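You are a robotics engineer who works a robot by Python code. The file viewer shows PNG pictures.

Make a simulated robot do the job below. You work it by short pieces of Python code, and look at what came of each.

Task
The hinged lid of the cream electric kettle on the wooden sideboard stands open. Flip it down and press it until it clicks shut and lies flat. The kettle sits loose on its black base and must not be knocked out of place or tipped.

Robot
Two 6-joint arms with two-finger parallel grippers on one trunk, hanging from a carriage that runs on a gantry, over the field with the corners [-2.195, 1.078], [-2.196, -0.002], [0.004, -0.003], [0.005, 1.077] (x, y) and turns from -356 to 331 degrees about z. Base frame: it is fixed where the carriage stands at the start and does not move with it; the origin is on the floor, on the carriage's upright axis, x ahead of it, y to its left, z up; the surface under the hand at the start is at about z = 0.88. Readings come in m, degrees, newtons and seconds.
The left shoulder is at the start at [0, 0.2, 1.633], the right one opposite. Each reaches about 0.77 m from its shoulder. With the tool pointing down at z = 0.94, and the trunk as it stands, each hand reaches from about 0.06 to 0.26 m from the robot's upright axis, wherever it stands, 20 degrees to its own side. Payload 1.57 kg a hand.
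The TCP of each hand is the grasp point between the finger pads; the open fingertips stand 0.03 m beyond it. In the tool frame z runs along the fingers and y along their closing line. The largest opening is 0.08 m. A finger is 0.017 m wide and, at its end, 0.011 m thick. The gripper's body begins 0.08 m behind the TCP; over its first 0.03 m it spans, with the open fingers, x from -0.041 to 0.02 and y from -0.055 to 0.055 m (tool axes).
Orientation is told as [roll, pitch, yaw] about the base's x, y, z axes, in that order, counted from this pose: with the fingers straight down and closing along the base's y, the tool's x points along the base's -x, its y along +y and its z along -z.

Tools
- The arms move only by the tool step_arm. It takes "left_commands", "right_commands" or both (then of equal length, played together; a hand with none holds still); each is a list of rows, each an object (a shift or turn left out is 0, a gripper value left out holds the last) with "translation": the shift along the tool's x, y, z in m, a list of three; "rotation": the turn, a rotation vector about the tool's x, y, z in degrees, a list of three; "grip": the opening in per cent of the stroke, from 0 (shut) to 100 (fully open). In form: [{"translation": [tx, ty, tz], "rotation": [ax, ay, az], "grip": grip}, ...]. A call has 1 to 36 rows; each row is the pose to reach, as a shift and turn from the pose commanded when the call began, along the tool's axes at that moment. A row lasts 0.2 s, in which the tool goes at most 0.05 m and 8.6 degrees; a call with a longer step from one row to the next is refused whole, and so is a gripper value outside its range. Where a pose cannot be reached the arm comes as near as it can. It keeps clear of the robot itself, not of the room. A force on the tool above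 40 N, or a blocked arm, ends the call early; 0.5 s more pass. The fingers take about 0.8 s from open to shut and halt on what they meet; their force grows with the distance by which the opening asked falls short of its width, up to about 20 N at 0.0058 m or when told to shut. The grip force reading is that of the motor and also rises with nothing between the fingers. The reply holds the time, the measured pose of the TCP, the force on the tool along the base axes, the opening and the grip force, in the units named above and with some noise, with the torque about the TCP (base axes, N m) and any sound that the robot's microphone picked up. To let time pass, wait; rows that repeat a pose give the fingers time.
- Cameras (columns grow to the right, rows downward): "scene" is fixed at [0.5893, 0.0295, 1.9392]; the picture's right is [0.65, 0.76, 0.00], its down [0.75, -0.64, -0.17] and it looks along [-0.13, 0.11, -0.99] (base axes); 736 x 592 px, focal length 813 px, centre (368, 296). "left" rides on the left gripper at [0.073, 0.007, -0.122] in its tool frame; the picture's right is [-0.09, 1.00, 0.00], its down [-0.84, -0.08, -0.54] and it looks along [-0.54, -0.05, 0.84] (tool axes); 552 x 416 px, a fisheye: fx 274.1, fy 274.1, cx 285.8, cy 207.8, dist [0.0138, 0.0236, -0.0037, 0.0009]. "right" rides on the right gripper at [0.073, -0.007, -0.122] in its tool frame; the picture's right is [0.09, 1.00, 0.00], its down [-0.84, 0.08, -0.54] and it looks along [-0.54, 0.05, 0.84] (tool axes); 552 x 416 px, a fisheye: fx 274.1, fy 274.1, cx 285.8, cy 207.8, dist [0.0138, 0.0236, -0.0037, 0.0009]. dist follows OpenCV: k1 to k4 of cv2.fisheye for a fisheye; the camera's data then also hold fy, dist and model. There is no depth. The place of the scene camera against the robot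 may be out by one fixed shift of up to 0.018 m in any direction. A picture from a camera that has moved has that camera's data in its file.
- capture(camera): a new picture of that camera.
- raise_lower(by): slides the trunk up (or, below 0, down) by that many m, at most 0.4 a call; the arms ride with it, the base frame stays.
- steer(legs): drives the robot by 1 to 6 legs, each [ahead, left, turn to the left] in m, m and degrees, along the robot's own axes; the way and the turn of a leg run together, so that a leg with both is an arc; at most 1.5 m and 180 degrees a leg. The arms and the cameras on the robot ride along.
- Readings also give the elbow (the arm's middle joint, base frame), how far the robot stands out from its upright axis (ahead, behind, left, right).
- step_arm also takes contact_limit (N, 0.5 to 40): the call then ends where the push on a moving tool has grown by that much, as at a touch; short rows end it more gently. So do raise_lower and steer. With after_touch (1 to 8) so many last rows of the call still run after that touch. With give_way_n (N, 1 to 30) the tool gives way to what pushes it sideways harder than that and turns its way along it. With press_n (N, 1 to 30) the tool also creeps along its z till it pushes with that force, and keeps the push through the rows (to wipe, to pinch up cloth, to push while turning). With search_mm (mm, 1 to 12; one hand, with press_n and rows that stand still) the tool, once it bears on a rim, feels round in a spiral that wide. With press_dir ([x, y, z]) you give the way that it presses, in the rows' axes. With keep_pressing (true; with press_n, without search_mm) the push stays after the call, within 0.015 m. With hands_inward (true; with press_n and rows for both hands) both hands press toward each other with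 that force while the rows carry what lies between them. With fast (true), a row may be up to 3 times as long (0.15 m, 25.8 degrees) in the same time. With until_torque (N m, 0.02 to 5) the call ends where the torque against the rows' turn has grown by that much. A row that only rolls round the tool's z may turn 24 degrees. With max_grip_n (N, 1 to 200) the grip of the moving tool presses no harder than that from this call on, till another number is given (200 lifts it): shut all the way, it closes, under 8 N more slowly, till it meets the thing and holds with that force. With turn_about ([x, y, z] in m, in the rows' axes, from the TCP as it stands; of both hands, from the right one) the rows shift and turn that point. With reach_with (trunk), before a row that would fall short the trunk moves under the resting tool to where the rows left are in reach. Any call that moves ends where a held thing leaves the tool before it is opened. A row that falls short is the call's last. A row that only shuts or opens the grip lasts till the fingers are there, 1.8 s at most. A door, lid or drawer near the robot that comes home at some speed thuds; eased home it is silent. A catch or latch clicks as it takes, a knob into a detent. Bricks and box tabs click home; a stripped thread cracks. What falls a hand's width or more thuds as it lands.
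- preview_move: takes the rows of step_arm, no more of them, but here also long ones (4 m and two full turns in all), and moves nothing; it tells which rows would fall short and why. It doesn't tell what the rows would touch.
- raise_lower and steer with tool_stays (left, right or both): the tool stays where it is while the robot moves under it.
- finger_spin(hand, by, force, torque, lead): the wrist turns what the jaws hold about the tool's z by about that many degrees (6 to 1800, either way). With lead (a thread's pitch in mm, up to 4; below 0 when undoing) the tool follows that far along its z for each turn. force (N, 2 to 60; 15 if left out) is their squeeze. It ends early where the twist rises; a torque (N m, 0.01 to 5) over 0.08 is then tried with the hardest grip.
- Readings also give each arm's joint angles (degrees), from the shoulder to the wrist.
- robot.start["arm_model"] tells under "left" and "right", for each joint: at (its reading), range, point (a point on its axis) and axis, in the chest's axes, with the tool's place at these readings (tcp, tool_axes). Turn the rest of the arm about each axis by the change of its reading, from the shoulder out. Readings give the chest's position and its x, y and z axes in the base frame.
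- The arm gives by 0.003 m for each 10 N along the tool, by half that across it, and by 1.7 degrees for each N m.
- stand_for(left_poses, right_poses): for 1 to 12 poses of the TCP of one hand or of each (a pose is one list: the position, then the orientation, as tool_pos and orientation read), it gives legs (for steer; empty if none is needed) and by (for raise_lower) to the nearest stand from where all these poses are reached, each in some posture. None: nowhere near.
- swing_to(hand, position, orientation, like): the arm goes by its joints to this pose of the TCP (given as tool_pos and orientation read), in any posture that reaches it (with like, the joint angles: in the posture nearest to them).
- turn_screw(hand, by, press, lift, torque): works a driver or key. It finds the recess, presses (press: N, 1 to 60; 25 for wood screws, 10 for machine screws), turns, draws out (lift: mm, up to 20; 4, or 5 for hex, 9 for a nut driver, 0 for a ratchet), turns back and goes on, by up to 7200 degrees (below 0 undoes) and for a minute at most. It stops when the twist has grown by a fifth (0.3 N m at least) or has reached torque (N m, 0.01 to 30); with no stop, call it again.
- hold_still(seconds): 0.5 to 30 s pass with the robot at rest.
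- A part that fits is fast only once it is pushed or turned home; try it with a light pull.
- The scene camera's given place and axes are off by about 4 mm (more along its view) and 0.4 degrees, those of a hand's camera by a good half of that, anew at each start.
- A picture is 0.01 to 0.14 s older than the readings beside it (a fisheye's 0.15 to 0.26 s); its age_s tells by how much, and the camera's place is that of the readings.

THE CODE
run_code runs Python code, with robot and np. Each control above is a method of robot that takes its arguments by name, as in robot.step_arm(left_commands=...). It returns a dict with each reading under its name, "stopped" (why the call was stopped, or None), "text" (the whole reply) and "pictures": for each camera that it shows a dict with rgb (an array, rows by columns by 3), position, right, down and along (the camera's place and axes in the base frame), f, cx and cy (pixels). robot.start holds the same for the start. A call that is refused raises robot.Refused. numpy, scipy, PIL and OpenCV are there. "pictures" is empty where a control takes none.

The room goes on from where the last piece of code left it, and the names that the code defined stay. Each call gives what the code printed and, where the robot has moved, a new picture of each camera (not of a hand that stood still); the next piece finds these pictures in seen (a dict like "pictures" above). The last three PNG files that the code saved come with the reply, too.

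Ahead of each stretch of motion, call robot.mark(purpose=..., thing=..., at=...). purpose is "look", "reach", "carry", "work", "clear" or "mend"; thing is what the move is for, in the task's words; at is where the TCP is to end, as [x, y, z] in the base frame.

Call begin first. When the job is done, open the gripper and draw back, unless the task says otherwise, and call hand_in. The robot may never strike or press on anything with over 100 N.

Request:
begin()

```text
The code runs in /workdir/runs/start0.
t: 0.0
left_tool_pos: [0.2292, 0.1997, 0.9997]
left_orientation: [0.0, -28.7, 0.1]
left_ft_force: [-0.1, -0.2, -0.5]
left_wrist_torque: [0.0, -0.01, 0.03]
left_opening: 0.0801
left_grip_force: 0.0
left_joint angles: [-0.3, -19.8, 0.0, 82.0, -0.2, -33.5, 0.4]
left_elbow: [-0.0721, 0.1998, 1.3336]
right_tool_pos: [0.3292, -0.0693, 1.0003]
right_orientation: [0.0, 0.0, 0.0]
right_ft_force: [-0.3, -0.5, 0.3]
right_wrist_torque: [0.01, -0.01, -0.01]
right_opening: 0.0801
right_grip_force: 0.1
right_joint angles: [-21.6, 30.0, 0.0, 25.0, 0.0, -55.0, 21.6]
right_elbow: [0.1694, -0.1345, 1.3873]
trunk travel left (down, up): [-0.632, 0.004]
robot x, y, heading: [-0.0004, -0.0021, -0.1]
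stands out: [0.377, 0.131, 0.263, 0.281]
chest position: [0.0001, 0.0013, 1.6331]
chest axes: [[1.0, 0.0, 0.0], [0.0, 1.0, 0.0], [0.0, 0.0, 1.0]]
at 0 s; pictures: scene, right, left
```

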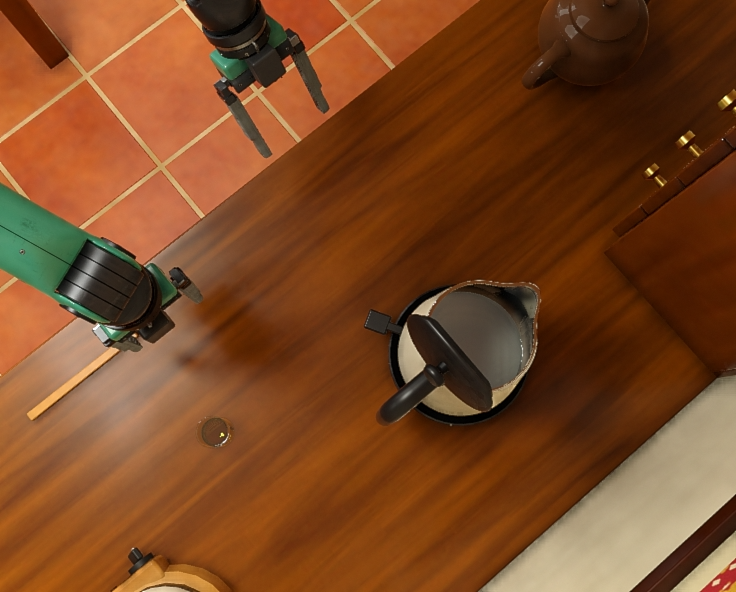

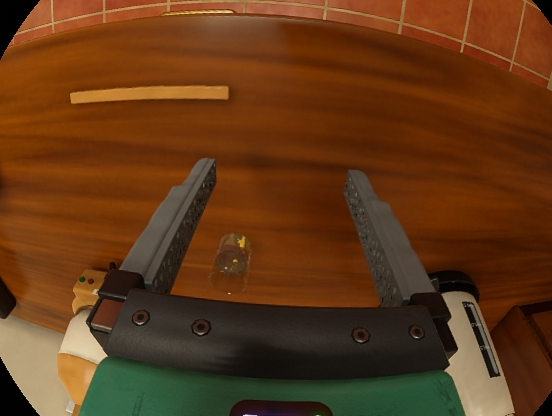

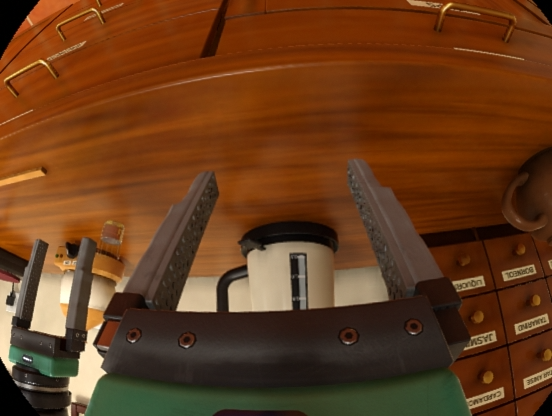

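```python
from PIL import Image
import cv2
S=robot.start
print(S.keys())
for k,p in S['pictures'].items():
    print(k,{a:b for a,b in p.items() if a!='rgb'})
print(S['arm_model'])
im=Image.fromarray(S['pictures']['scene']['rgb'])
im.crop((340,250,570,450)).resize((1150,1000),Image.LANCZOS).save('k.png')
im=Image.fromarray(S['pictures']['left']['rgb'])
im.crop((190,190,390,330)).rotate(180).resize((1200,840),Image.LANCZOS).save('l.png')
im=Image.fromarray(S['pictures']['right']['rgb'])
im.crop((400,250,552,416)).rotate(180).resize((912,996),Image.LANCZOS).save('r.png')
```

```text
dict_keys(['stopped', 'text', 't', 'left_tool_pos', 'left_orientation', 'left_ft_force', 'left_wrist_torque', 'left_opening', 'left_grip_force', 'left_joint angles', 'left_elbow', 'right_tool_pos', 'right_orientation', 'right_ft_force', 'right_wrist_torque', 'right_opening', 'right_grip_force', 'right_joint angles', 'right_elbow', 'trunk travel left (down, up)', 'robot x, y, heading', 'stands out', 'chest position', 'chest axes', 'pictures', 'arm_model'])
scene {'position': array([0.5893, 0.0295, 1.9392]), 'right': array([0.6451, 0.7641, 0.    ]), 'down': array([ 0.7531, -0.6357, -0.1696]), 'along': array([-0.1296,  0.1094, -0.9855]), 'f': 813.3, 'cx': 368.0, 'cy': 296.0, 'age_s': 0.022}
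right {'position': array([ 0.2558, -0.0748,  1.1214]), 'right': array([-9.180e-02,  9.958e-01, -9.000e-04]), 'down': array([0.8364, 0.0777, 0.5425]), 'along': array([ 0.5403,  0.0491, -0.8401]), 'f': 274.1, 'cx': 285.8, 'cy': 207.8, 'fy': 274.1, 'dist': array([ 0.0138,  0.0236, -0.0037,  0.0009]), 'model': 'fisheye', 'age_s': 0.228}
left {'position': array([0.1069, 0.2062, 1.0719]), 'right': array([0.0802, 0.9959, 0.0433]), 'down': array([ 0.4745, -0.0763,  0.877 ]), 'along': array([ 0.8766, -0.0498, -0.4786]), 'f': 274.1, 'cx': 285.8, 'cy': 207.8, 'fy': 274.1, 'dist': array([ 0.0138,  0.0236, -0.0037,  0.0009]), 'model': 'fisheye', 'age_s': 0.226}
{'left': {'at': [-0.3, -19.78, 0.0, 81.96, -0.17, -33.51, 0.41], 'range': [[-107.0, 107.0], [-66.0, 124.0], [0.0, 0.0], [2.0, 147.0], [-164.0, 164.0], [-55.0, 115.0], [-172.0, 172.0]], 'point': [[0.0, 0.1996, 0.0952], [0.0, 0.1996, 0.0], [-0.0308, 0.1997, -0.0855], [-0.0711, 0.1999, -0.2963], [-0.0201, 0.1997, -0.361], [0.1213, 0.1989, -0.4356], [0.1548, 0.1989, -0.497]], 'axis': [[0.0, 0.0, 1.0], [-0.0052, -1.0, 0.0], [0.0, 0.0, 0.0], [-0.0052, -1.0, 0.0], [-0.8844, 0.0046, 0.4667], [-0.0066, -1.0, -0.0027], [-0.4798, 0.0008, 0.8774]], 'slides': [False, False, False, False, False, False, False], 'tcp': [0.2292, 0.1988, -0.633], 'tool_axes': [[-0.8774, -0.0001, -0.4798], [0.0003, 1.0, -0.0007], [0.4798, -0.0008, -0.8774]]}, 'right': {'at': [-21.56, 30.01, 0.0, 24.99, 0.0, -55.0, 21.56], 'range': [[-107.0, 107.0], [-66.0, 124.0], [0.0, 0.0], [2.0, 147.0], [-164.0, 164.0], [-55.0, 115.0], [-172.0, 172.0]], 'point': [[0.0, -0.1996, 0.0952], [0.0, -0.1996, 0.0], [0.0423, -0.1829, -0.0787], [0.1678, -0.1333, -0.2456], [0.2073, -0.1177, -0.3161], [0.3291, -0.0695, -0.4078], [0.3291, -0.0695, -0.4778]], 'axis': [[0.0, 0.0, -1.0], [0.3675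, -0.93, 0.0], [0.0, 0.0, 0.0], [0.3675, -0.93, 0.0], [0.7618, 0.301, -0.5736], [0.3675, -0.93, 0.0], [-0.0001, 0.0, -1.0]], 'slides': [False, False, False, False, False, False, False], 'tcp': [0.3291, -0.0695, -0.6328], 'tool_axes': [[-1.0, 0.0001, 0.0001], [0.0001, 1.0, 0.0], [-0.0001, 0.0, -1.0]]}}
at 0 s; pictures: k.png, l.png, r.png
```

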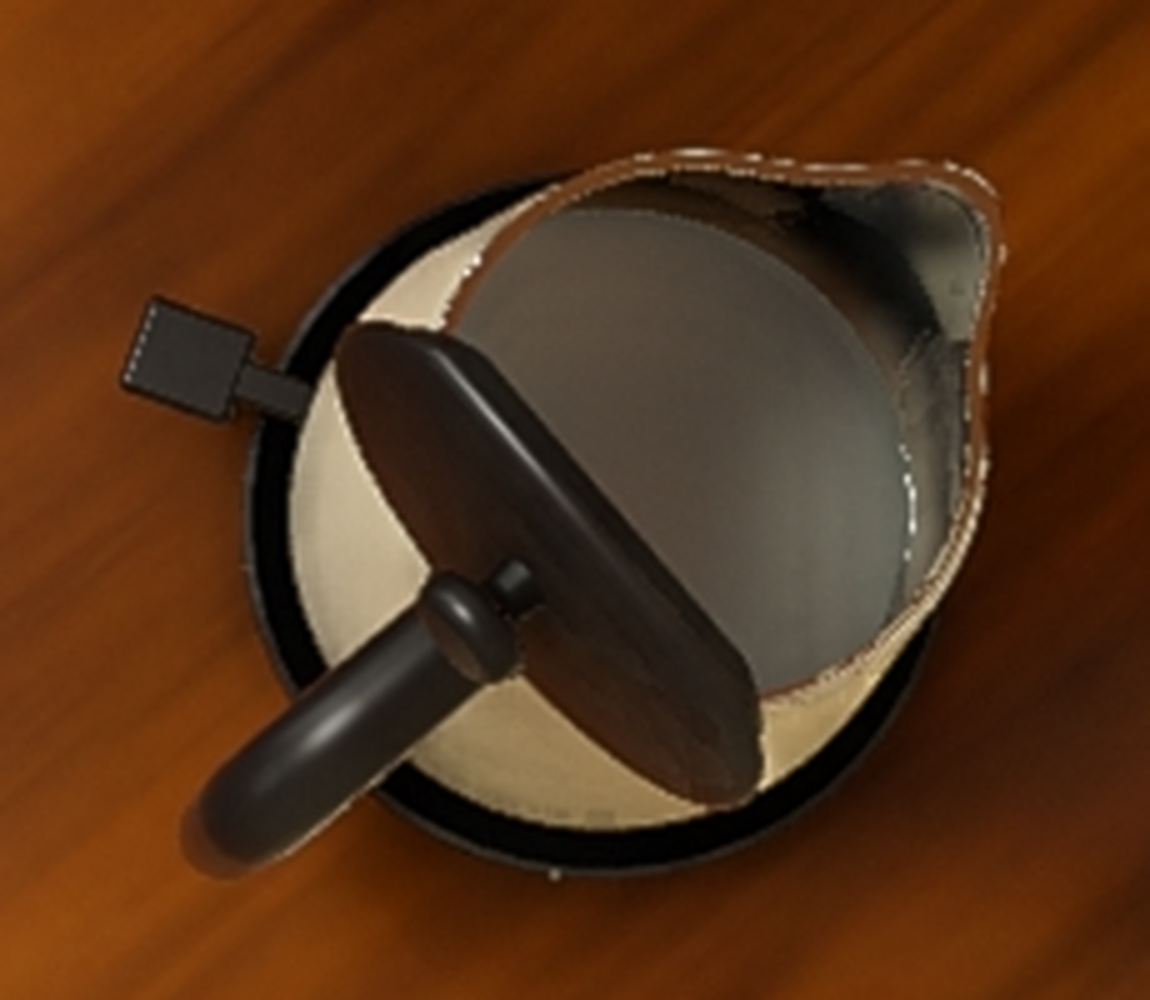

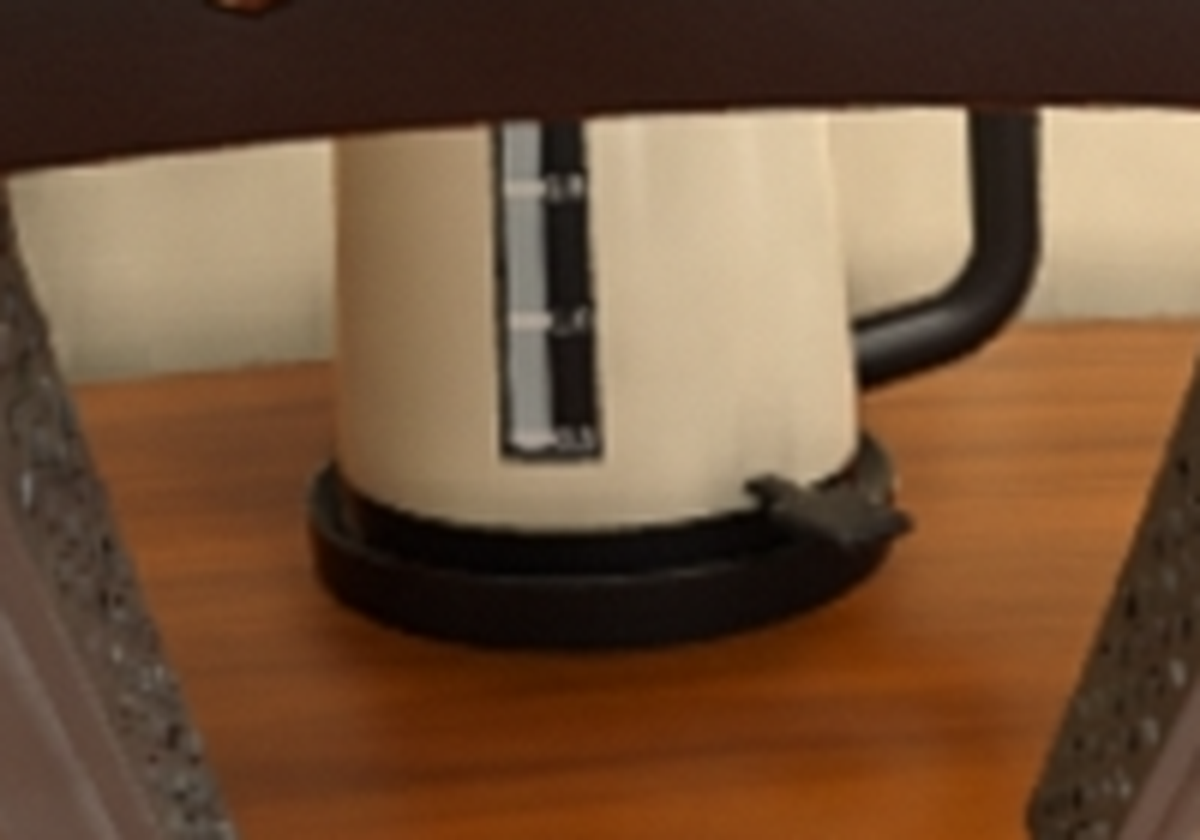

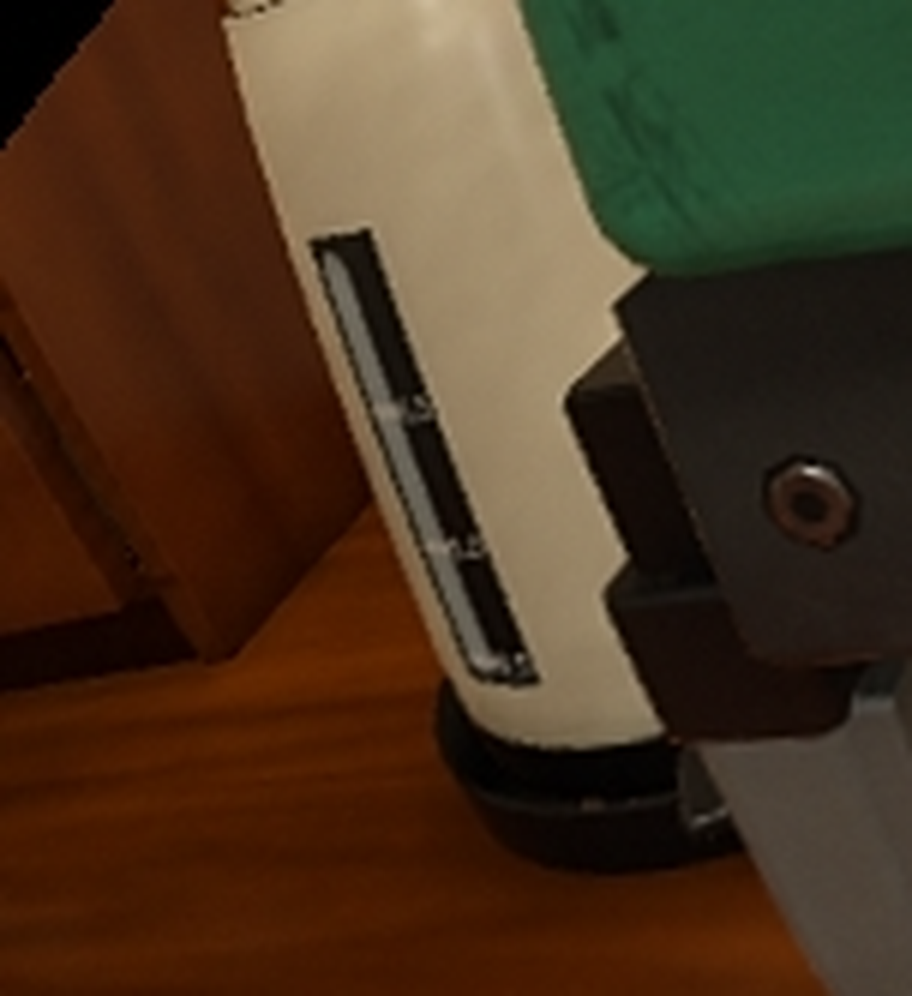

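```python
from scipy.spatial.transform import Rotation as Rot
from scipy.optimize import least_squares
np.set_printoptions(precision=4,suppress=True)
def ray(p,u,v):
    if p.get('model')=='fisheye':
        x=(u-p['cx'])/p['f'];y=(v-p['cy'])/p['fy'];rd=np.hypot(x,y);k=p['dist'];th=rd
        for _ in range(30):
            th=th-(th*(1+k[0]*th**2+k[1]*th**4+k[2]*th**6+k[3]*th**8)-rd)/(1+3*k[0]*th**2+5*k[1]*th**4+7*k[2]*th**6+9*k[3]*th**8)
        d=np.sin(th)*(x/rd*p['right']+y/rd*p['down'])+np.cos(th)*p['along']
    else:
        d=(u-p['cx'])/p['f']*p['right']+(v-p['cy'])/p['f']*p['down']+p['along']
    return d/np.linalg.norm(d)
def proj(p,X):
    X=np.atleast_2d(X)-p['position'];x=X@p['right'];y=X@p['down'];z=X@p['along']
    if p.get('model')=='fisheye':
        r=np.hypot(x,y);th=np.arctan2(r,z);k=p['dist'];rd=th*(1+k[0]*th**2+k[1]*th**4+k[2]*th**6+k[3]*th**8)
        return np.c_[p['cx']+p['f']*rd*x/r,p['cy']+p['fy']*rd*y/r]
    return np.c_[p['cx']+p['f']*x/z,p['cy']+p['f']*y/z]
def atz(p,u,v,z):
    d=ray(p,u,v);return p['position']+d*(z-p['position'][2])/d[2]
def tri(obs):
    A=np.zeros((3,3));b=np.zeros(3)
    for p,u,v in obs:
        d=ray(p,u,v);M=np.eye(3)-np.outer(d,d);A+=M;b+=M@p['position']
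    X=np.linalg.solve(A,b)
    return X,[round(float(np.linalg.norm(np.cross(X-p['position'],ray(p,u,v)))),4) for p,u,v in obs]
sc,L0,R0=S['pictures']['scene'],S['pictures']['left'],S['pictures']['right']
ks=lambda u,v:(340+u/5-.5,250+v/5-.5)
kl=lambda u,v:(390-u/6-.5,330-v/6-.5)
kr=lambda u,v:(552-u/6-.5,416-v/6-.5)
def circ(P):
    P=np.array(P);A=np.c_[2*P[:,:2],np.ones(len(P))];s=np.linalg.lstsq(A,(P[:,:2]**2).sum(1),rcond=None)[0];return s[:2],np.sqrt(s[2]+s[0]**2+s[1]**2)
base=[(243,530),(262,640),(400,815),(560,876),(700,865),(850,775),(925,655),(300,335),(400,235),(520,180)]
for z in(.88,.9,.91):print('base',z,circ([atz(sc,*ks(*q),z) for q in base]))
rim=[(447,310),(480,250),(550,190),(640,158),(985,480),(950,580),(880,660),(780,708)]
for z in(1.05,1.08,1.1,1.12,1.14,1.16):print('rim',z,circ([atz(sc,*ks(*q),z) for q in rim]),atz(sc,*ks(985,180),z),atz(sc,*ks(205,865),z-.03))
print('switch',tri([(sc,*ks(158,298)),(L0,*kl(850,545))]),tri([(sc,*ks(122,383)),(L0,*kl(910,520))]))
print('gauge',tri([(R0,*kr(538,680)),(L0,*kl(603,458))]))
for z in(1.15,1.18,1.21,1.24):print(z,'lidends',atz(sc,*ks(345,335),z),atz(sc,*ks(748,798),z),'knob',atz(sc,*ks(465,628),z),'top',atz(sc,*ks(612,495),z))
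```

```text
base 0.88 (array([0.585 , 0.1879]), np.float64(0.09187662399689367))
base 0.9 (array([0.5851, 0.1849]), np.float64(0.09014179348335491))
base 0.91 (array([0.5851, 0.1834]), np.float64(0.08927437822659175))
rim 1.05 (array([0.5857, 0.194 ]), np.float64(0.06262386835541947)) [0.5842 0.279  1.05  ] [0.587  0.0497 1.02  ]
rim 1.08 (array([0.5858, 0.1884]), np.float64(0.06051105228405481)) [0.5843 0.2706 1.08  ] [0.5871 0.0491 1.05  ]
rim 1.1 (array([0.5859, 0.1847]), np.float64(0.05910250823647345)) [0.5845 0.265  1.1   ] [0.5871 0.0486 1.07  ]
rim 1.12 (array([0.586, 0.181]), np.float64(0.0576939641888939)) [0.5846 0.2594 1.12  ] [0.5872 0.0482 1.09  ]
rim 1.14 (array([0.5861, 0.1773]), np.float64(0.056285420141307)) [0.5847 0.2538 1.14  ] [0.5872 0.0477 1.11  ]
rim 1.16 (array([0.5862, 0.1736]), np.float64(0.05487687609373295)) [0.5848 0.2481 1.16  ] [0.5873 0.0473 1.13  ]
switch (array([0.47  , 0.1315, 0.9205]), [0.0033, 0.0033]) (array([0.4811, 0.1121, 0.9213]), [0.0017, 0.0017])
gauge (array([0.505 , 0.1849, 0.9335]), [0.0004, 0.0004])
1.15 lidends [0.5267 0.1343 1.15  ] [0.645  0.1349 1.15  ] knob [0.5852 0.1147 1.15  ] top [0.5841 0.1535 1.15  ]
1.18 lidends [0.5291 0.1303 1.18  ] [0.6429 0.1309 1.18  ] knob [0.5854 0.1115 1.18  ] top [0.5843 0.1488 1.18  ]
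1.21 lidends [0.5315 0.1263 1.21  ] [0.6407 0.1269 1.21  ] knob [0.5855 0.1082 1.21  ] top [0.5845 0.1441 1.21  ]
1.24 lidends [0.5339 0.1223 1.24  ] [0.6386 0.1229 1.24  ] knob [0.5857 0.105  1.24  ] top [0.5847 0.1394 1.24  ]
at 0 s; pictures: none, as the robot has not moved
```

```python
d=ray(R0,*kr(228,18))
for t in (.36,.38,.40,.42,.44,.46):print(R0['position']+d*t)
Rb=np.diag([-1.,1,-1])
def Rm(o):return Rot.from_euler('xyz',o,degrees=True).as_matrix()@Rb
def rows(p0,Rs,poses,grips=None):
    out=[]
    for i,(p,R) in enumerate(poses):
        r={'translation':(Rs.T@(np.array(p)-p0)).tolist(),'rotation':Rot.from_matrix(Rs.T@R).as_rotvec(degrees=True).tolist()}
        if grips is not None:r['grip']=float(grips[i])
        out.append(r)
    return out
p0=np.array(S['left_tool_pos']);Rs=Rm(S['left_orientation']);print(Rs)
for pit in(-45,-50,-55,-60):
    R=Rm([0,pit,0])
    tips=[(.48,.1,1.21),(.59,.09,1.2),(.59,.15,1.195),(.59,.2,1.16),(.585,.222,1.11),(.585,.222,1.095)]
    r=robot.preview_move(left_commands=rows(p0,Rs,[(np.array(t)-.03*R[:,2],R) for t in tips]))
    print(pit,r['text'])
```

```text
[0.5041 0.1841 1.0909]
[0.5179 0.1985 1.0892]
[0.5317 0.2128 1.0875]
[0.5455 0.2272 1.0858]
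[0.5593 0.2416 1.0841]
[0.5731 0.256  1.0824]
[[-0.8771 -0.0017  0.4802]
 [-0.0015  1.      0.0008]
 [-0.4802 -0.     -0.8771]]
-45 left hand would fall short: row 1, 2 (row 1: joint 5 at its end (1 is at the shoulder); short by 0.158 m and 7.0 degrees; another posture of the arm reaches the last pose; with reach_with the robot looks for a place from which the rows are in reach)
-50 left hand would fall short: row 1, 2 (row 1: joint 5 at its end (1 is at the shoulder); short by 0.086 m and 5.0 degrees; another posture of the arm reaches the last pose; with reach_with the robot looks for a place from which the rows are in reach)
-55 left hand would fall short: row 6 (row 6: the arm is stretched; short by 0.004 m and 0.0 degrees; another posture of the arm reaches the last pose; with reach_with the robot looks for a place from which the rows are in reach)
-60 left hand would fall short: row 5, 6 (row 5: the arm is stretched; short by 0.006 m and 0.0 degrees; the last pose is in reach with the trunk moved by -0.1 m; with reach_with the robot looks for a place from which the rows are in reach)
at 0 s; pictures: scene
```

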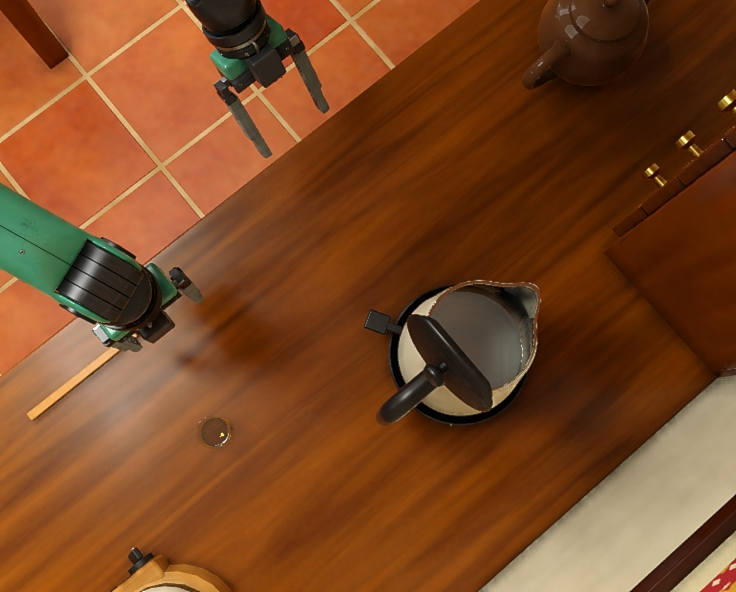

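```python
R=Rm([0,-55,0]);tip=np.array([.515,.092,1.192]);goal=tip-.03*R[:,2]
robot.mark(purpose="reach",thing="hinged lid of the kettle",at=goal.tolist())
r=robot.raise_lower(by=-.04);print(r['text'])
p0=np.array(r['left_tool_pos']);Rs=Rm(r['left_orientation'])
n=12;poses=[];gr=[]
ctrl=np.array([.36,.125,1.16])
for i in range(1,n+1):
    s=i/n;s=s*s*(3-2*s)*.6+.4*s
    p=(1-s)**2*p0+2*s*(1-s)*ctrl+s*s*goal
    e=1-(1-s)**2
    poses.append((p,Rm([0,-28.7+(-55+28.7)*e,0])));gr.append(max(0,100*(1-i/8)))
cmd=rows(p0,Rs,poses,gr)
pv=robot.preview_move(left_commands=cmd);print(pv['text'])
if 'fall short' not in pv['text'] or 'no row' in pv['text'].lower():
    r=robot.step_arm(left_commands=cmd);print(r['text'])
```

```text
t: 1.2
left_tool_pos: [0.2289, 0.1993, 0.9602]
left_orientation: [-0.1, -28.7, 0.1]
left_ft_force: [0.3, 0.0, 0.1]
left_wrist_torque: [-0.01, -0.02, 0.0]
left_opening: 0.0801
left_grip_force: 0.1
left_joint angles: [-0.3, -19.8, 0.0, 82.0, -0.2, -33.5, 0.4]
left_elbow: [-0.0721, 0.2003, 1.2965]
right_tool_pos: [0.3288, -0.0695, 0.96]
right_orientation: [0.0, 0.0, 0.0]
right_ft_force: [0.2, 0.1, -0.4]
right_wrist_torque: [-0.03, 0.0, 0.0]
right_opening: 0.0801
right_grip_force: 0.0
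right_joint angles: [-21.6, 29.9, 0.0, 25.3, 0.0, -55.2, 21.6]
right_elbow: [0.1685, -0.1351, 1.3468]
trunk travel left (down, up): [-0.592, 0.044]
robot x, y, heading: [-0.0004, -0.0021, -0.1]
stands out: [0.377, 0.131, 0.263, 0.282]
chest position: [0.0002, 0.0002, 1.5935]
chest axes: [[1.0, 0.0, 0.0], [0.0, 1.0, 0.0], [0.0, 0.0, 1.0]]
every row is in reach
t: 4.0
left_tool_pos: [0.4906, 0.091, 1.2089]
left_orientation: [-0.2, -55.1, 0.2]
left_ft_force: [0.3, -0.3, 0.5]
left_wrist_torque: [0.0, 0.0, 0.02]
left_opening: 0.0
left_grip_force: 15.0
left_joint angles: [-19.4, 11.0, 0.0, 95.8, -19.3, -54.9, 22.9]
left_elbow: [0.0865, 0.172, 1.3011]
right_tool_pos: [0.3289, -0.0694, 0.96]
right_orientation: [0.0, 0.0, 0.0]
right_ft_force: [-0.8, 1.1, 0.7]
right_wrist_torque: [0.03, 0.02, 0.01]
right_opening: 0.0801
right_grip_force: 0.0
right_joint angles: [-21.6, 29.9, 0.0, 25.4, 0.0, -55.2, 21.6]
right_elbow: [0.1685, -0.1351, 1.3468]
left joints allow a turn about the tool's z of: [190.0, -150.0]
trunk travel left (down, up): [-0.592, 0.044]
robot x, y, heading: [-0.0004, -0.0021, -0.1]
stands out: [0.521, 0.094, 0.28, 0.282]
chest position: [0.0002, 0.0002, 1.5935]
chest axes: [[1.0, 0.0, 0.0], [0.0, 1.0, 0.0], [0.0, 0.0, 1.0]]
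at 4 s; pictures: scene, right, left
```

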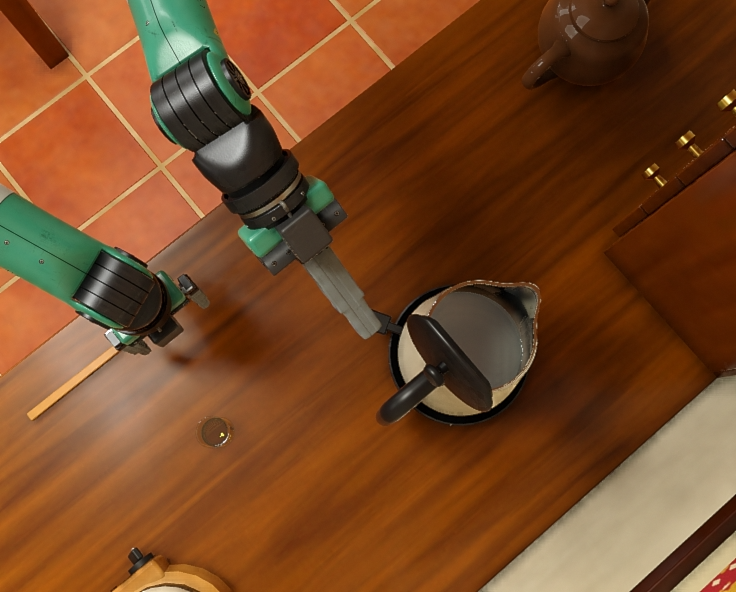

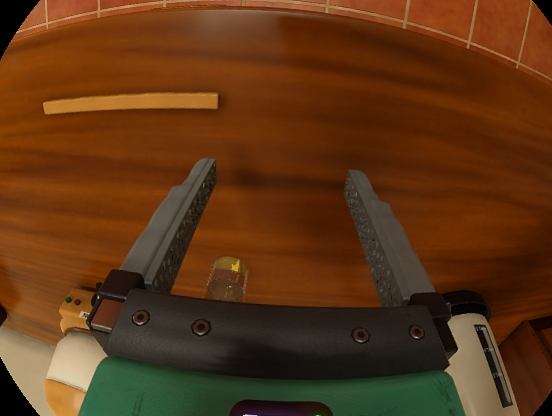

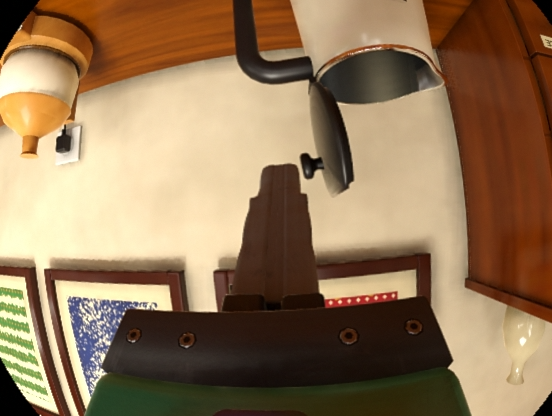

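```python
L1=seen['left'];sc1=seen['scene']
print({a:b for a,b in L1.items() if a!='rgb'})
Image.fromarray(L1['rgb']).crop((240,30,460,210)).rotate(180).resize((1320,1080),Image.LANCZOS).save('l.png')
Image.fromarray(sc1['rgb']).crop((340,250,570,450)).resize((1150,1000),Image.LANCZOS).save('k.png')
p0=np.array(r['left_tool_pos']);Rs=Rm(r['left_orientation']);t=p0+.03*Rs[:,2]
for dx in(-.0085,.0085):
  for dy in(-.011,.011):
    q=t+dx*Rs[:,0]+dy*Rs[:,1]
    print(dx,dy,(proj(sc1,q)+.5-[340,250])*5,([460,210]-proj(L1,q)-.5)*6)
```

```text
{'position': array([0.3514, 0.0994, 1.2191]), 'right': array([0.0537, 0.9959, 0.0735]), 'down': array([ 0.0359, -0.0755,  0.9965]), 'along': array([ 0.9979, -0.0509, -0.0399]), 'f': 274.1, 'cx': 285.8, 'cy': 207.8, 'fy': 274.1, 'dist': array([ 0.0138,  0.0236, -0.0037,  0.0009]), 'model': 'fisheye', 'age_s': 0.218}
-0.0085 -0.011 [[109.3247 458.4305]] [[1155.5273  133.3334]]
-0.0085 0.011 [[200.9349 381.5069]] [[943.8211 150.6755]]
0.0085 -0.011 [[ 76.2342 427.5153]] [[1177.0242  283.2296]]
0.0085 0.011 [[166.147  352.2059]] [[955.0617 302.5054]]
at 4 s; pictures: l.png, k.png
```

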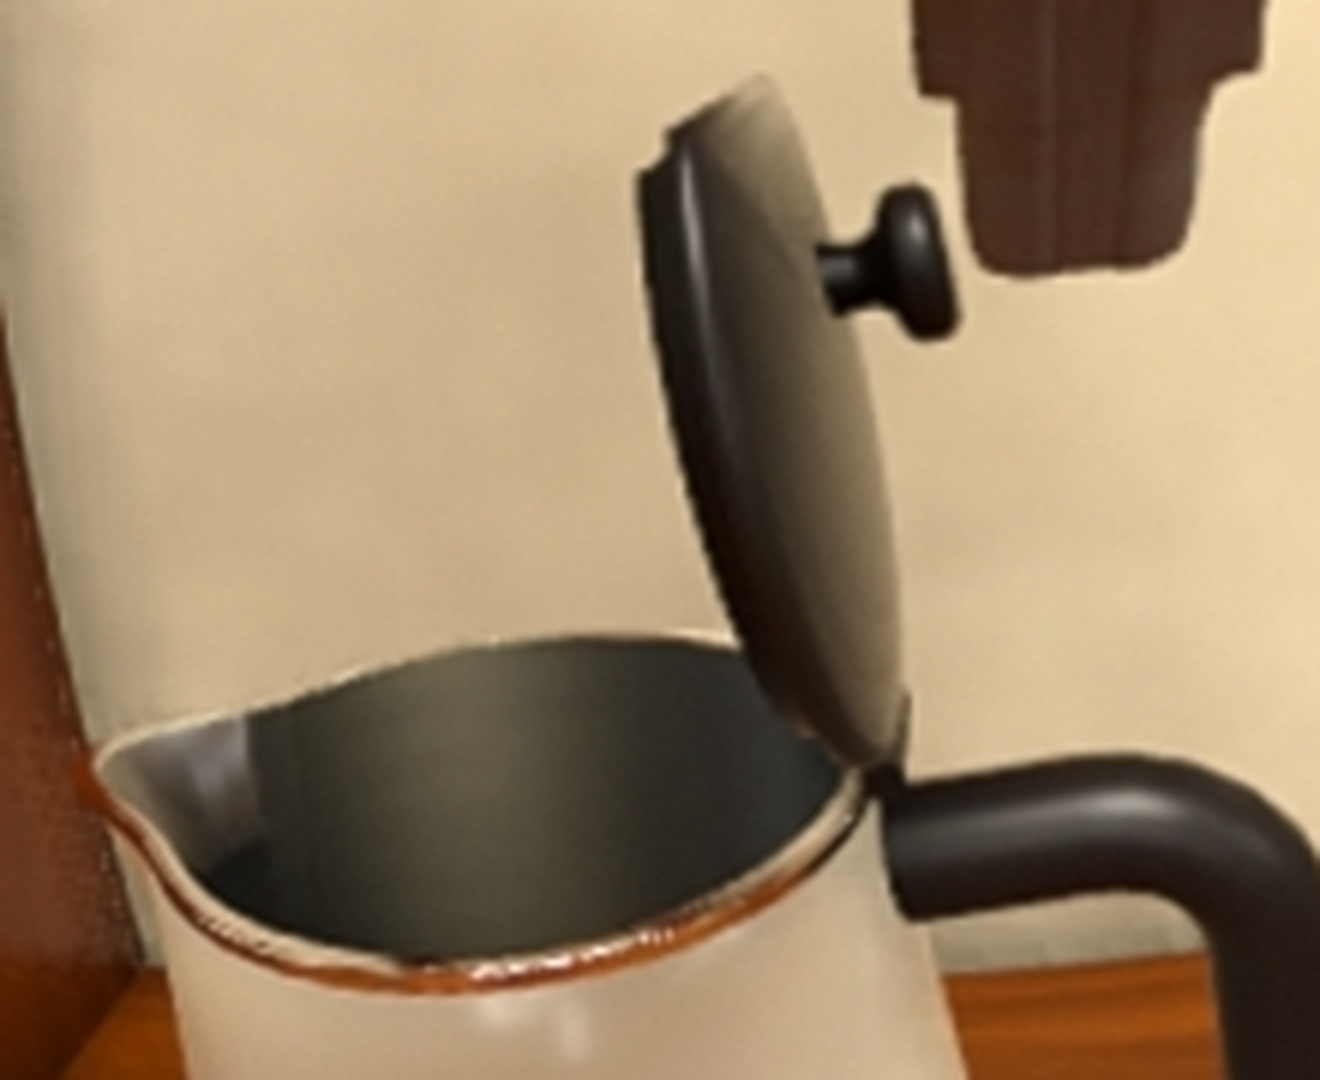

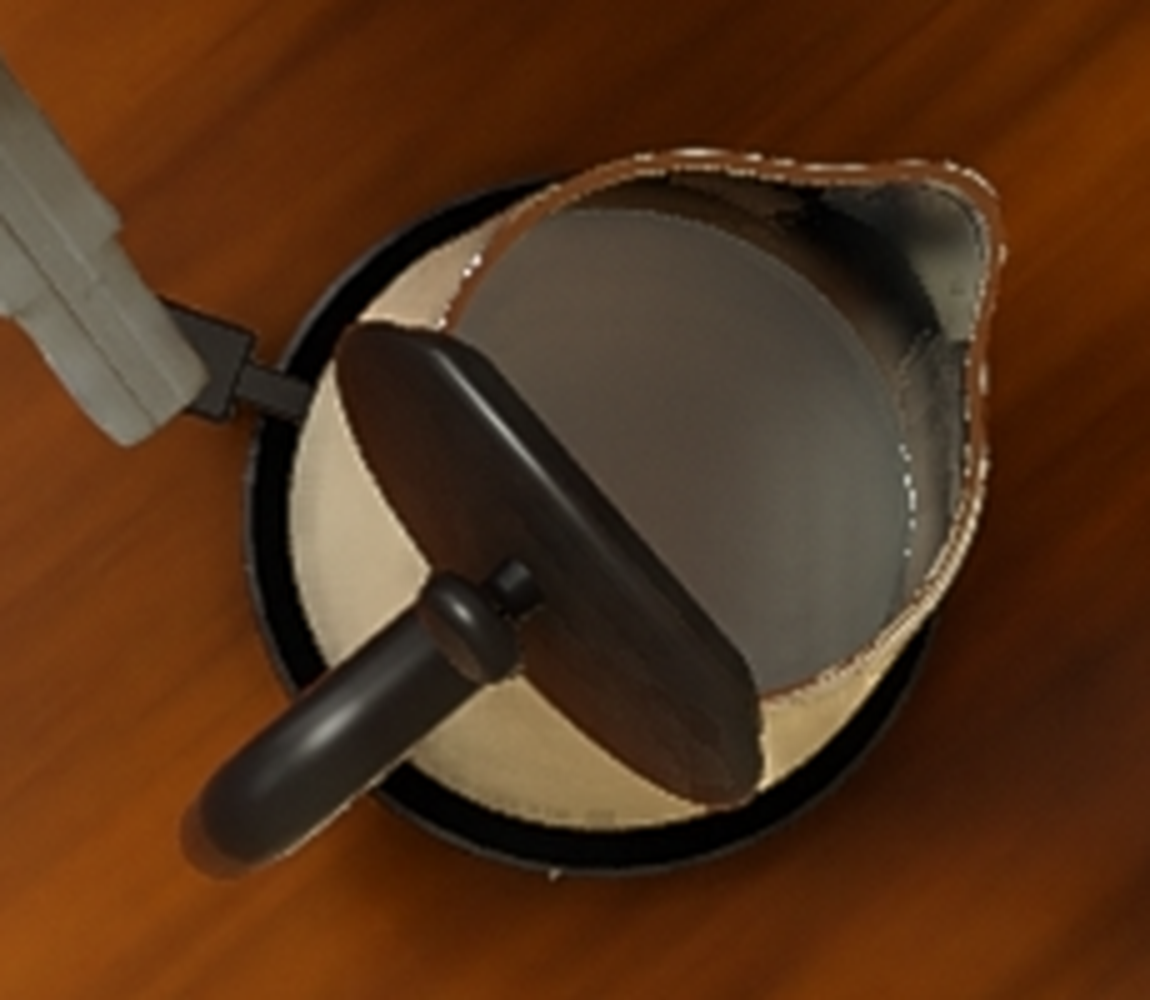

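```python
k1=lambda u,v:(460-u/6-.5,210-v/6-.5)
def atx(p,u,v,x):
    d=ray(p,u,v);return p['position']+d*(x-p['position'][0])/d[0]
print('spout',tri([(sc1,*ks(985,182)),(L1,*k1(82,770))]))
print('knob',tri([(sc1,*ks(470,627)),(L1,*k1(918,262))]))
for nme,q in dict(hinge=(880,770),top=(755,75),topnear=(700,130),knobtop=(912,183),knobbot=(930,340),knobface=(950,260),stem=(822,280),handletop=(1100,755),spout=(82,770)).items():
    print(nme,atx(L1,*k1(*q),.585))
rim1=[(300,975),(450,990),(600,965),(750,905),(840,825),(720,630),(580,630),(450,645)]
for z in(1.08,1.085,1.09,1.095,1.1):print(z,circ([atz(L1,*k1(*q),z) for q in rim1]))
print('near corner',tri([(sc1,*ks(445,340)),(L1,*k1(685,135))]),'far corner',tri([(sc1,*ks(735,680)),(L1,*k1(762,75))]))
```

```text
spout (array([0.5861, 0.2639, 1.0929]), [0.003, 0.003])
knob (array([0.5858, 0.1104, 1.175 ]), [0.0024, 0.0024])
hinge [0.585  0.1213 1.0941]
top [0.585  0.1291 1.2036]
topnear [0.585  0.1377 1.1963]
knobtop [0.585  0.1079 1.1865]
knobbot [0.585  0.1072 1.1633]
knobface [0.585  0.1034 1.1749]
stem [0.585  0.1221 1.1733]
handletop [0.585  0.087  1.0936]
spout [0.585  0.2596 1.0935]
1.08 (array([0.6146, 0.1911]), np.float64(0.06751449420624975))
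1.085 (array([0.6051, 0.1878]), np.float64(0.06508766120099256))
1.09 (array([0.5957, 0.1845]), np.float64(0.06266082819573435))
1.095 (array([0.5862, 0.1812]), np.float64(0.06023399519047984))
1.1 (array([0.5768, 0.1779]), np.float64(0.057807162185220064))
near corner (array([0.5439, 0.1369, 1.2004]), [0.0041, 0.0041]) far corner (array([0.6244, 0.1366, 1.2014]), [0.0037, 0.0037])
at 4 s; pictures: none, as the robot has not moved
```

```python
H=np.array([.122,1.097]);a_,n_,xc=.080,.008,.553
def pose(phi,pit,dy=0,dz=0):
    f=np.radians(phi);c=H+a_*np.array([np.cos(f),np.sin(f)])+n_*np.array([-np.sin(f),np.cos(f)])
    R=Rm([0,pit,0]);corner=np.array([xc,c[0]+dy,c[1]+dz])
    return corner-R@np.array([.007,.010,.03]),R
def cur(r):return np.array(r['left_tool_pos']),Rm(r['left_orientation'])
p0,Rs=cur(r)
g,Rg=pose(82,-55,dy=-.009);print(p0,g)
robot.mark(purpose="reach",thing="hinged lid of the kettle",at=g.tolist())
c=np.array([g[0]-.005,p0[1],g[2]])
poses=[((1-s)**2*p0+2*s*(1-s)*c+s*s*g,Rg) for s in(.2,.5,.8,1)]
r=robot.step_arm(left_commands=rows(p0,Rs,poses));print(r['left_tool_pos'],r['left_ft_force'],r['stopped'])
p0,Rs=cur(r)
phis=np.linspace(82,14,18)
poses=[pose(f,-55+10*(82-f)/68) for f in phis]
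cmd=rows(p0,Rs,poses)
pv=robot.preview_move(left_commands=cmd);print(pv['text'])
if 'every row' in pv['text'] and not r['stopped']:
    robot.mark(purpose="work",thing="hinged lid of the kettle",at=poses[-1][0].tolist())
    r=robot.step_arm(left_commands=cmd,contact_limit=3.5);print(r['text'])
```

```text
[0.4906 0.091  1.2089] [0.5324 0.1062 1.2003]
[0.5327, 0.1058, 1.2004] [0.4, 0.1, -0.2] None
every row is in reach
t: 9.9
left_tool_pos: [0.5365, 0.188, 1.1493]
left_orientation: [0.0, -45.1, -0.3]
left_ft_force: [-0.3, 0.3, 0.4]
left_wrist_torque: [0.0, -0.02, 0.02]
left_opening: 0.0
left_grip_force: 15.2
left_joint angles: [-1.6, 21.2, 0.0, 73.4, -1.2, -49.4, 1.7]
left_elbow: [0.1404, 0.195, 1.3242]
right_tool_pos: [0.3289, -0.0694, 0.96]
right_orientation: [0.0, 0.0, 0.0]
right_ft_force: [0.8, -0.5, 0.3]
right_wrist_torque: [0.02, 0.0, -0.01]
right_opening: 0.0801
right_grip_force: 0.0
right_joint angles: [-21.6, 29.9, 0.0, 25.3, 0.0, -55.2, 21.6]
right_elbow: [0.1685, -0.1351, 1.3468]
left joints allow a turn about the tool's z of: [170.0, -170.0]
trunk travel left (down, up): [-0.592, 0.044]
robot x, y, heading: [-0.0004, -0.0021, -0.1]
stands out: [0.564, 0.094, 0.264, 0.281]
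chest position: [0.0002, 0.0002, 1.5935]
chest axes: [[1.0, 0.0, 0.0], [0.0, 1.0, 0.0], [0.0, 0.0, 1.0]]
heard: click
at 10 s; pictures: scene, left
```

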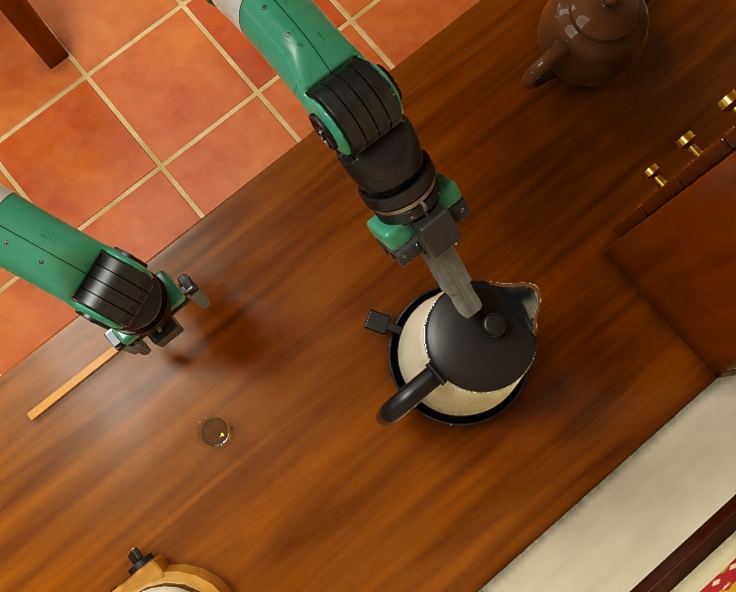

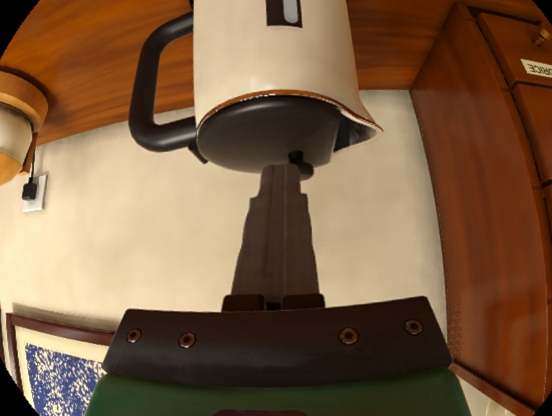

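```python
L2=seen['left'];sc2=seen['scene']
Image.fromarray(L2['rgb']).crop((175,60,395,210)).rotate(180).resize((1320,900),Image.LANCZOS).save('l.png')
Image.fromarray(sc2['rgb']).crop((340,250,570,450)).resize((1150,1000),Image.LANCZOS).save('k.png')
print(L2['position'],tri([(sc2,495,324),(L2,297,171)]))
```

```text
[0.4005 0.1961 1.1835] (array([0.5867, 0.1981, 1.1183]), [0.0026, 0.0026])
at 10 s; pictures: l.png, k.png
```

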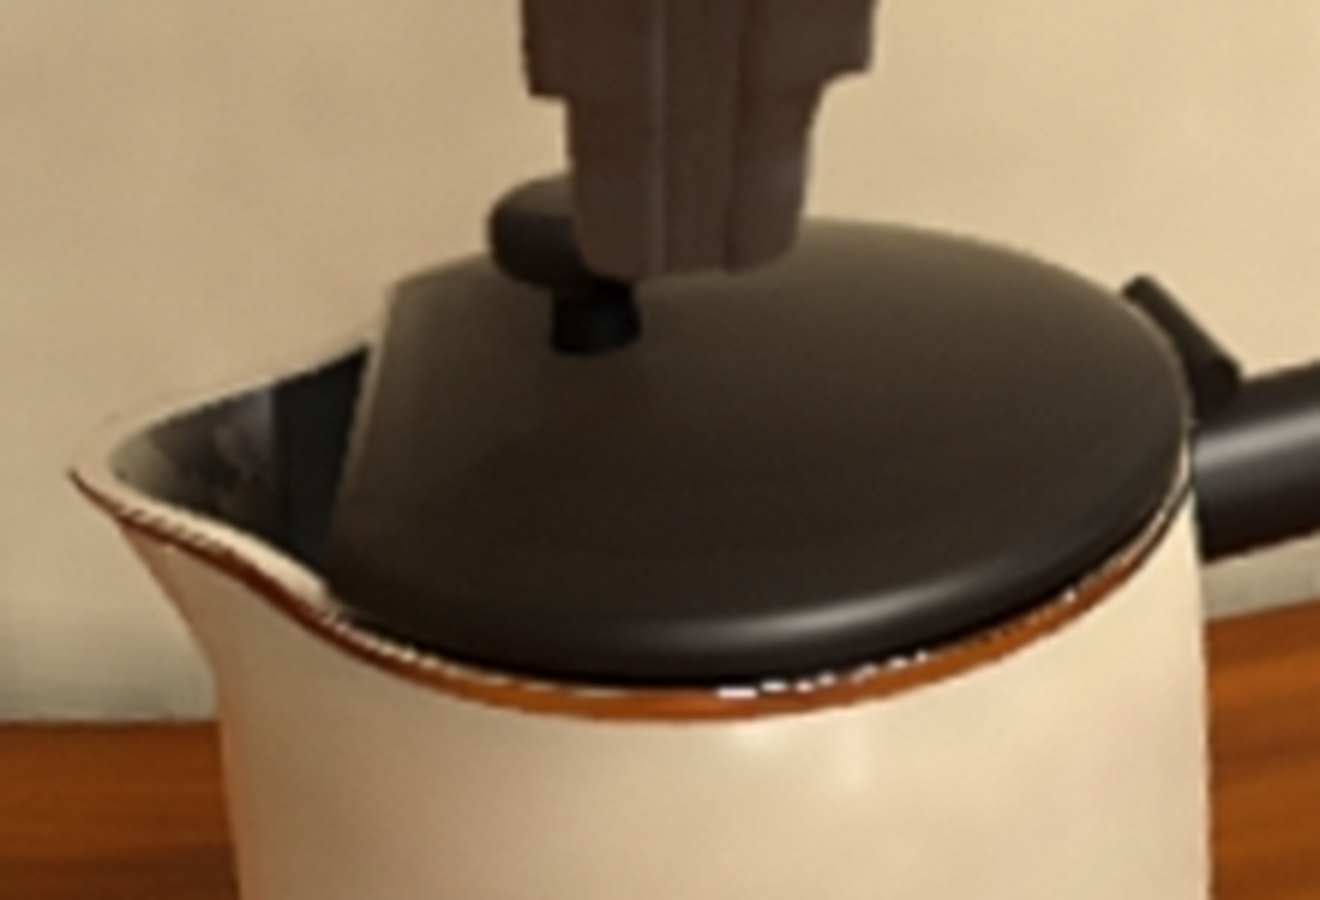

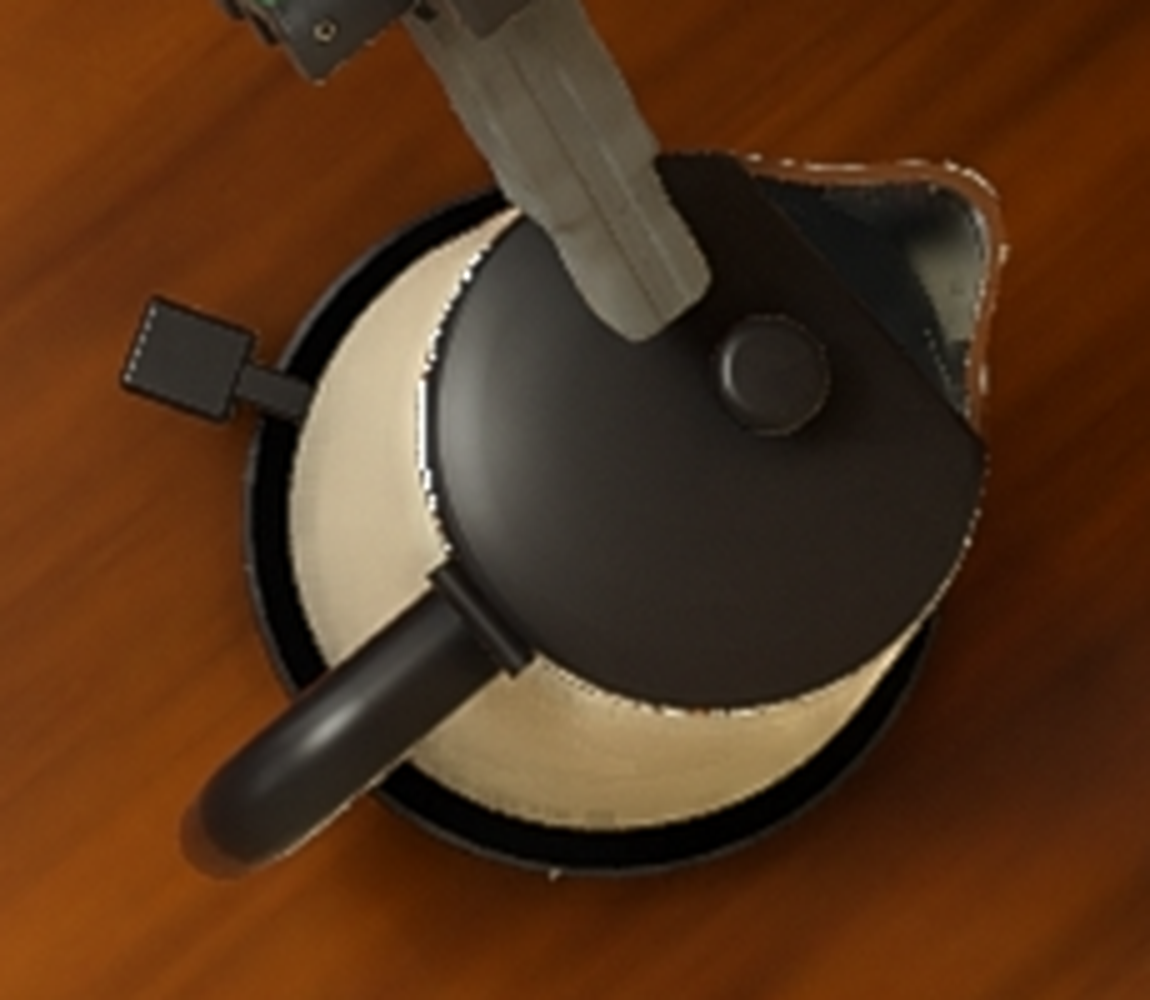

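```python
p0,Rs=cur(r)
dz=[.005,.010,.014,.017]+list(np.arange(.018,.0281,.001))
poses=[(p0+np.array([0,.008*min(1,d/.014),-d]),Rs) for d in dz]
robot.mark(purpose="work",thing="hinged lid of the kettle",at=(p0+[0,.008,-.022]).tolist())
r=robot.step_arm(left_commands=rows(p0,Rs,poses),contact_limit=10);print(r['text'])
L3=r['pictures']['left'];sc3=r['pictures']['scene']
Image.fromarray(L3['rgb']).crop((165,85,385,235)).rotate(180).resize((1320,900),Image.LANCZOS).save('l.png')
Image.fromarray(sc3['rgb']).crop((340,250,570,450)).resize((1150,1000),Image.LANCZOS).save('k.png')
```

```text
t: 13.6
left_tool_pos: [0.5364, 0.1957, 1.1267]
left_orientation: [0.0, -45.1, -0.3]
left_ft_force: [-0.7, 0.4, 1.5]
left_wrist_torque: [0.01, 0.0, 0.01]
left_opening: 0.0
left_grip_force: 15.1
left_joint angles: [-0.4, 21.6, 0.0, 67.3, -0.1, -43.8, 0.2]
left_elbow: [0.1426, 0.1988, 1.3207]
right_tool_pos: [0.329, -0.0694, 0.96]
right_orientation: [0.0, 0.0, 0.0]
right_ft_force: [0.9, 0.6, 1.1]
right_wrist_torque: [-0.01, 0.01, -0.01]
right_opening: 0.0801
right_grip_force: 0.0
right_joint angles: [-21.6, 29.9, 0.0, 25.4, 0.0, -55.3, 21.6]
right_elbow: [0.1685, -0.1351, 1.3468]
left joints allow a turn about the tool's z of: [170.0, -170.0]
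trunk travel left (down, up): [-0.592, 0.044]
robot x, y, heading: [-0.0003, -0.0021, -0.1]
stands out: [0.564, 0.094, 0.263, 0.281]
chest position: [0.0003, 0.0002, 1.5934]
chest axes: [[1.0, 0.0, 0.0], [0.0, 1.0, 0.0], [0.0, 0.0, 1.0]]
stopped in row 15 (left hand): the force on the tool changed by as much as was asked; the commanded pose now lies on the row's line, as far along as the tool got
Traceback (most recent call last):
  File "code9", line 7, in <module>
    L3=r['pictures']['left'];sc3=r['pictures']['scene']
       ~~~~~~~~~~~~~^^^^^^^^
KeyError: 'left'
at 14 s; pictures: scene, left
```

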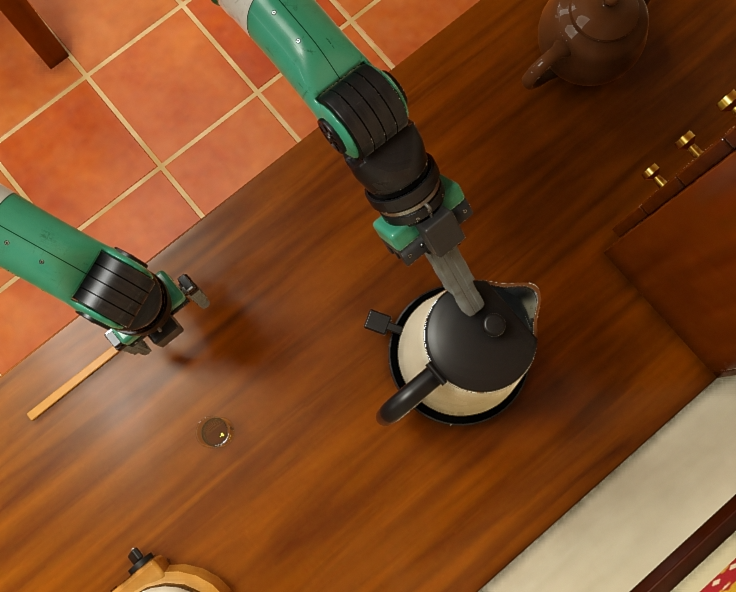

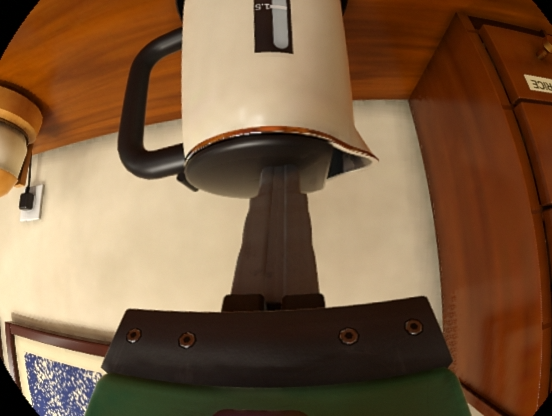

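```python
L3=seen['left'];sc3=seen['scene']
g=lambda a:(255*(a/255.)**.6).astype(np.uint8)
Image.fromarray(g(L3['rgb'])).crop((165,95,385,225)).rotate(180).resize((1320,780),Image.LANCZOS).save('l.png')
# level side view, rectified
W,Hh,F=1400,700,1800
uu,vv=np.meshgrid(np.arange(W),np.arange(Hh))
D=np.stack([np.ones_like(uu,float),-(uu-W/2)/F,-(vv+250)/F],-1).reshape(-1,3)
m=proj(L3,L3['position']+D).reshape(Hh,W,2).astype(np.float32)
Image.fromarray(cv2.remap(g(L3['rgb']),m[...,0],m[...,1],cv2.INTER_CUBIC)).save('rect.png')
Image.fromarray(np.hstack([np.array(Image.fromarray(g(s['rgb'])).crop((400,270,560,410)).resize((800,700),Image.LANCZOS)) for s in(sc2,sc3)])).save('k.png')
print(L3['position'])
```

```text
[0.4001 0.2034 1.161 ]
at 14 s; pictures: l.png, rect.png, k.png
```

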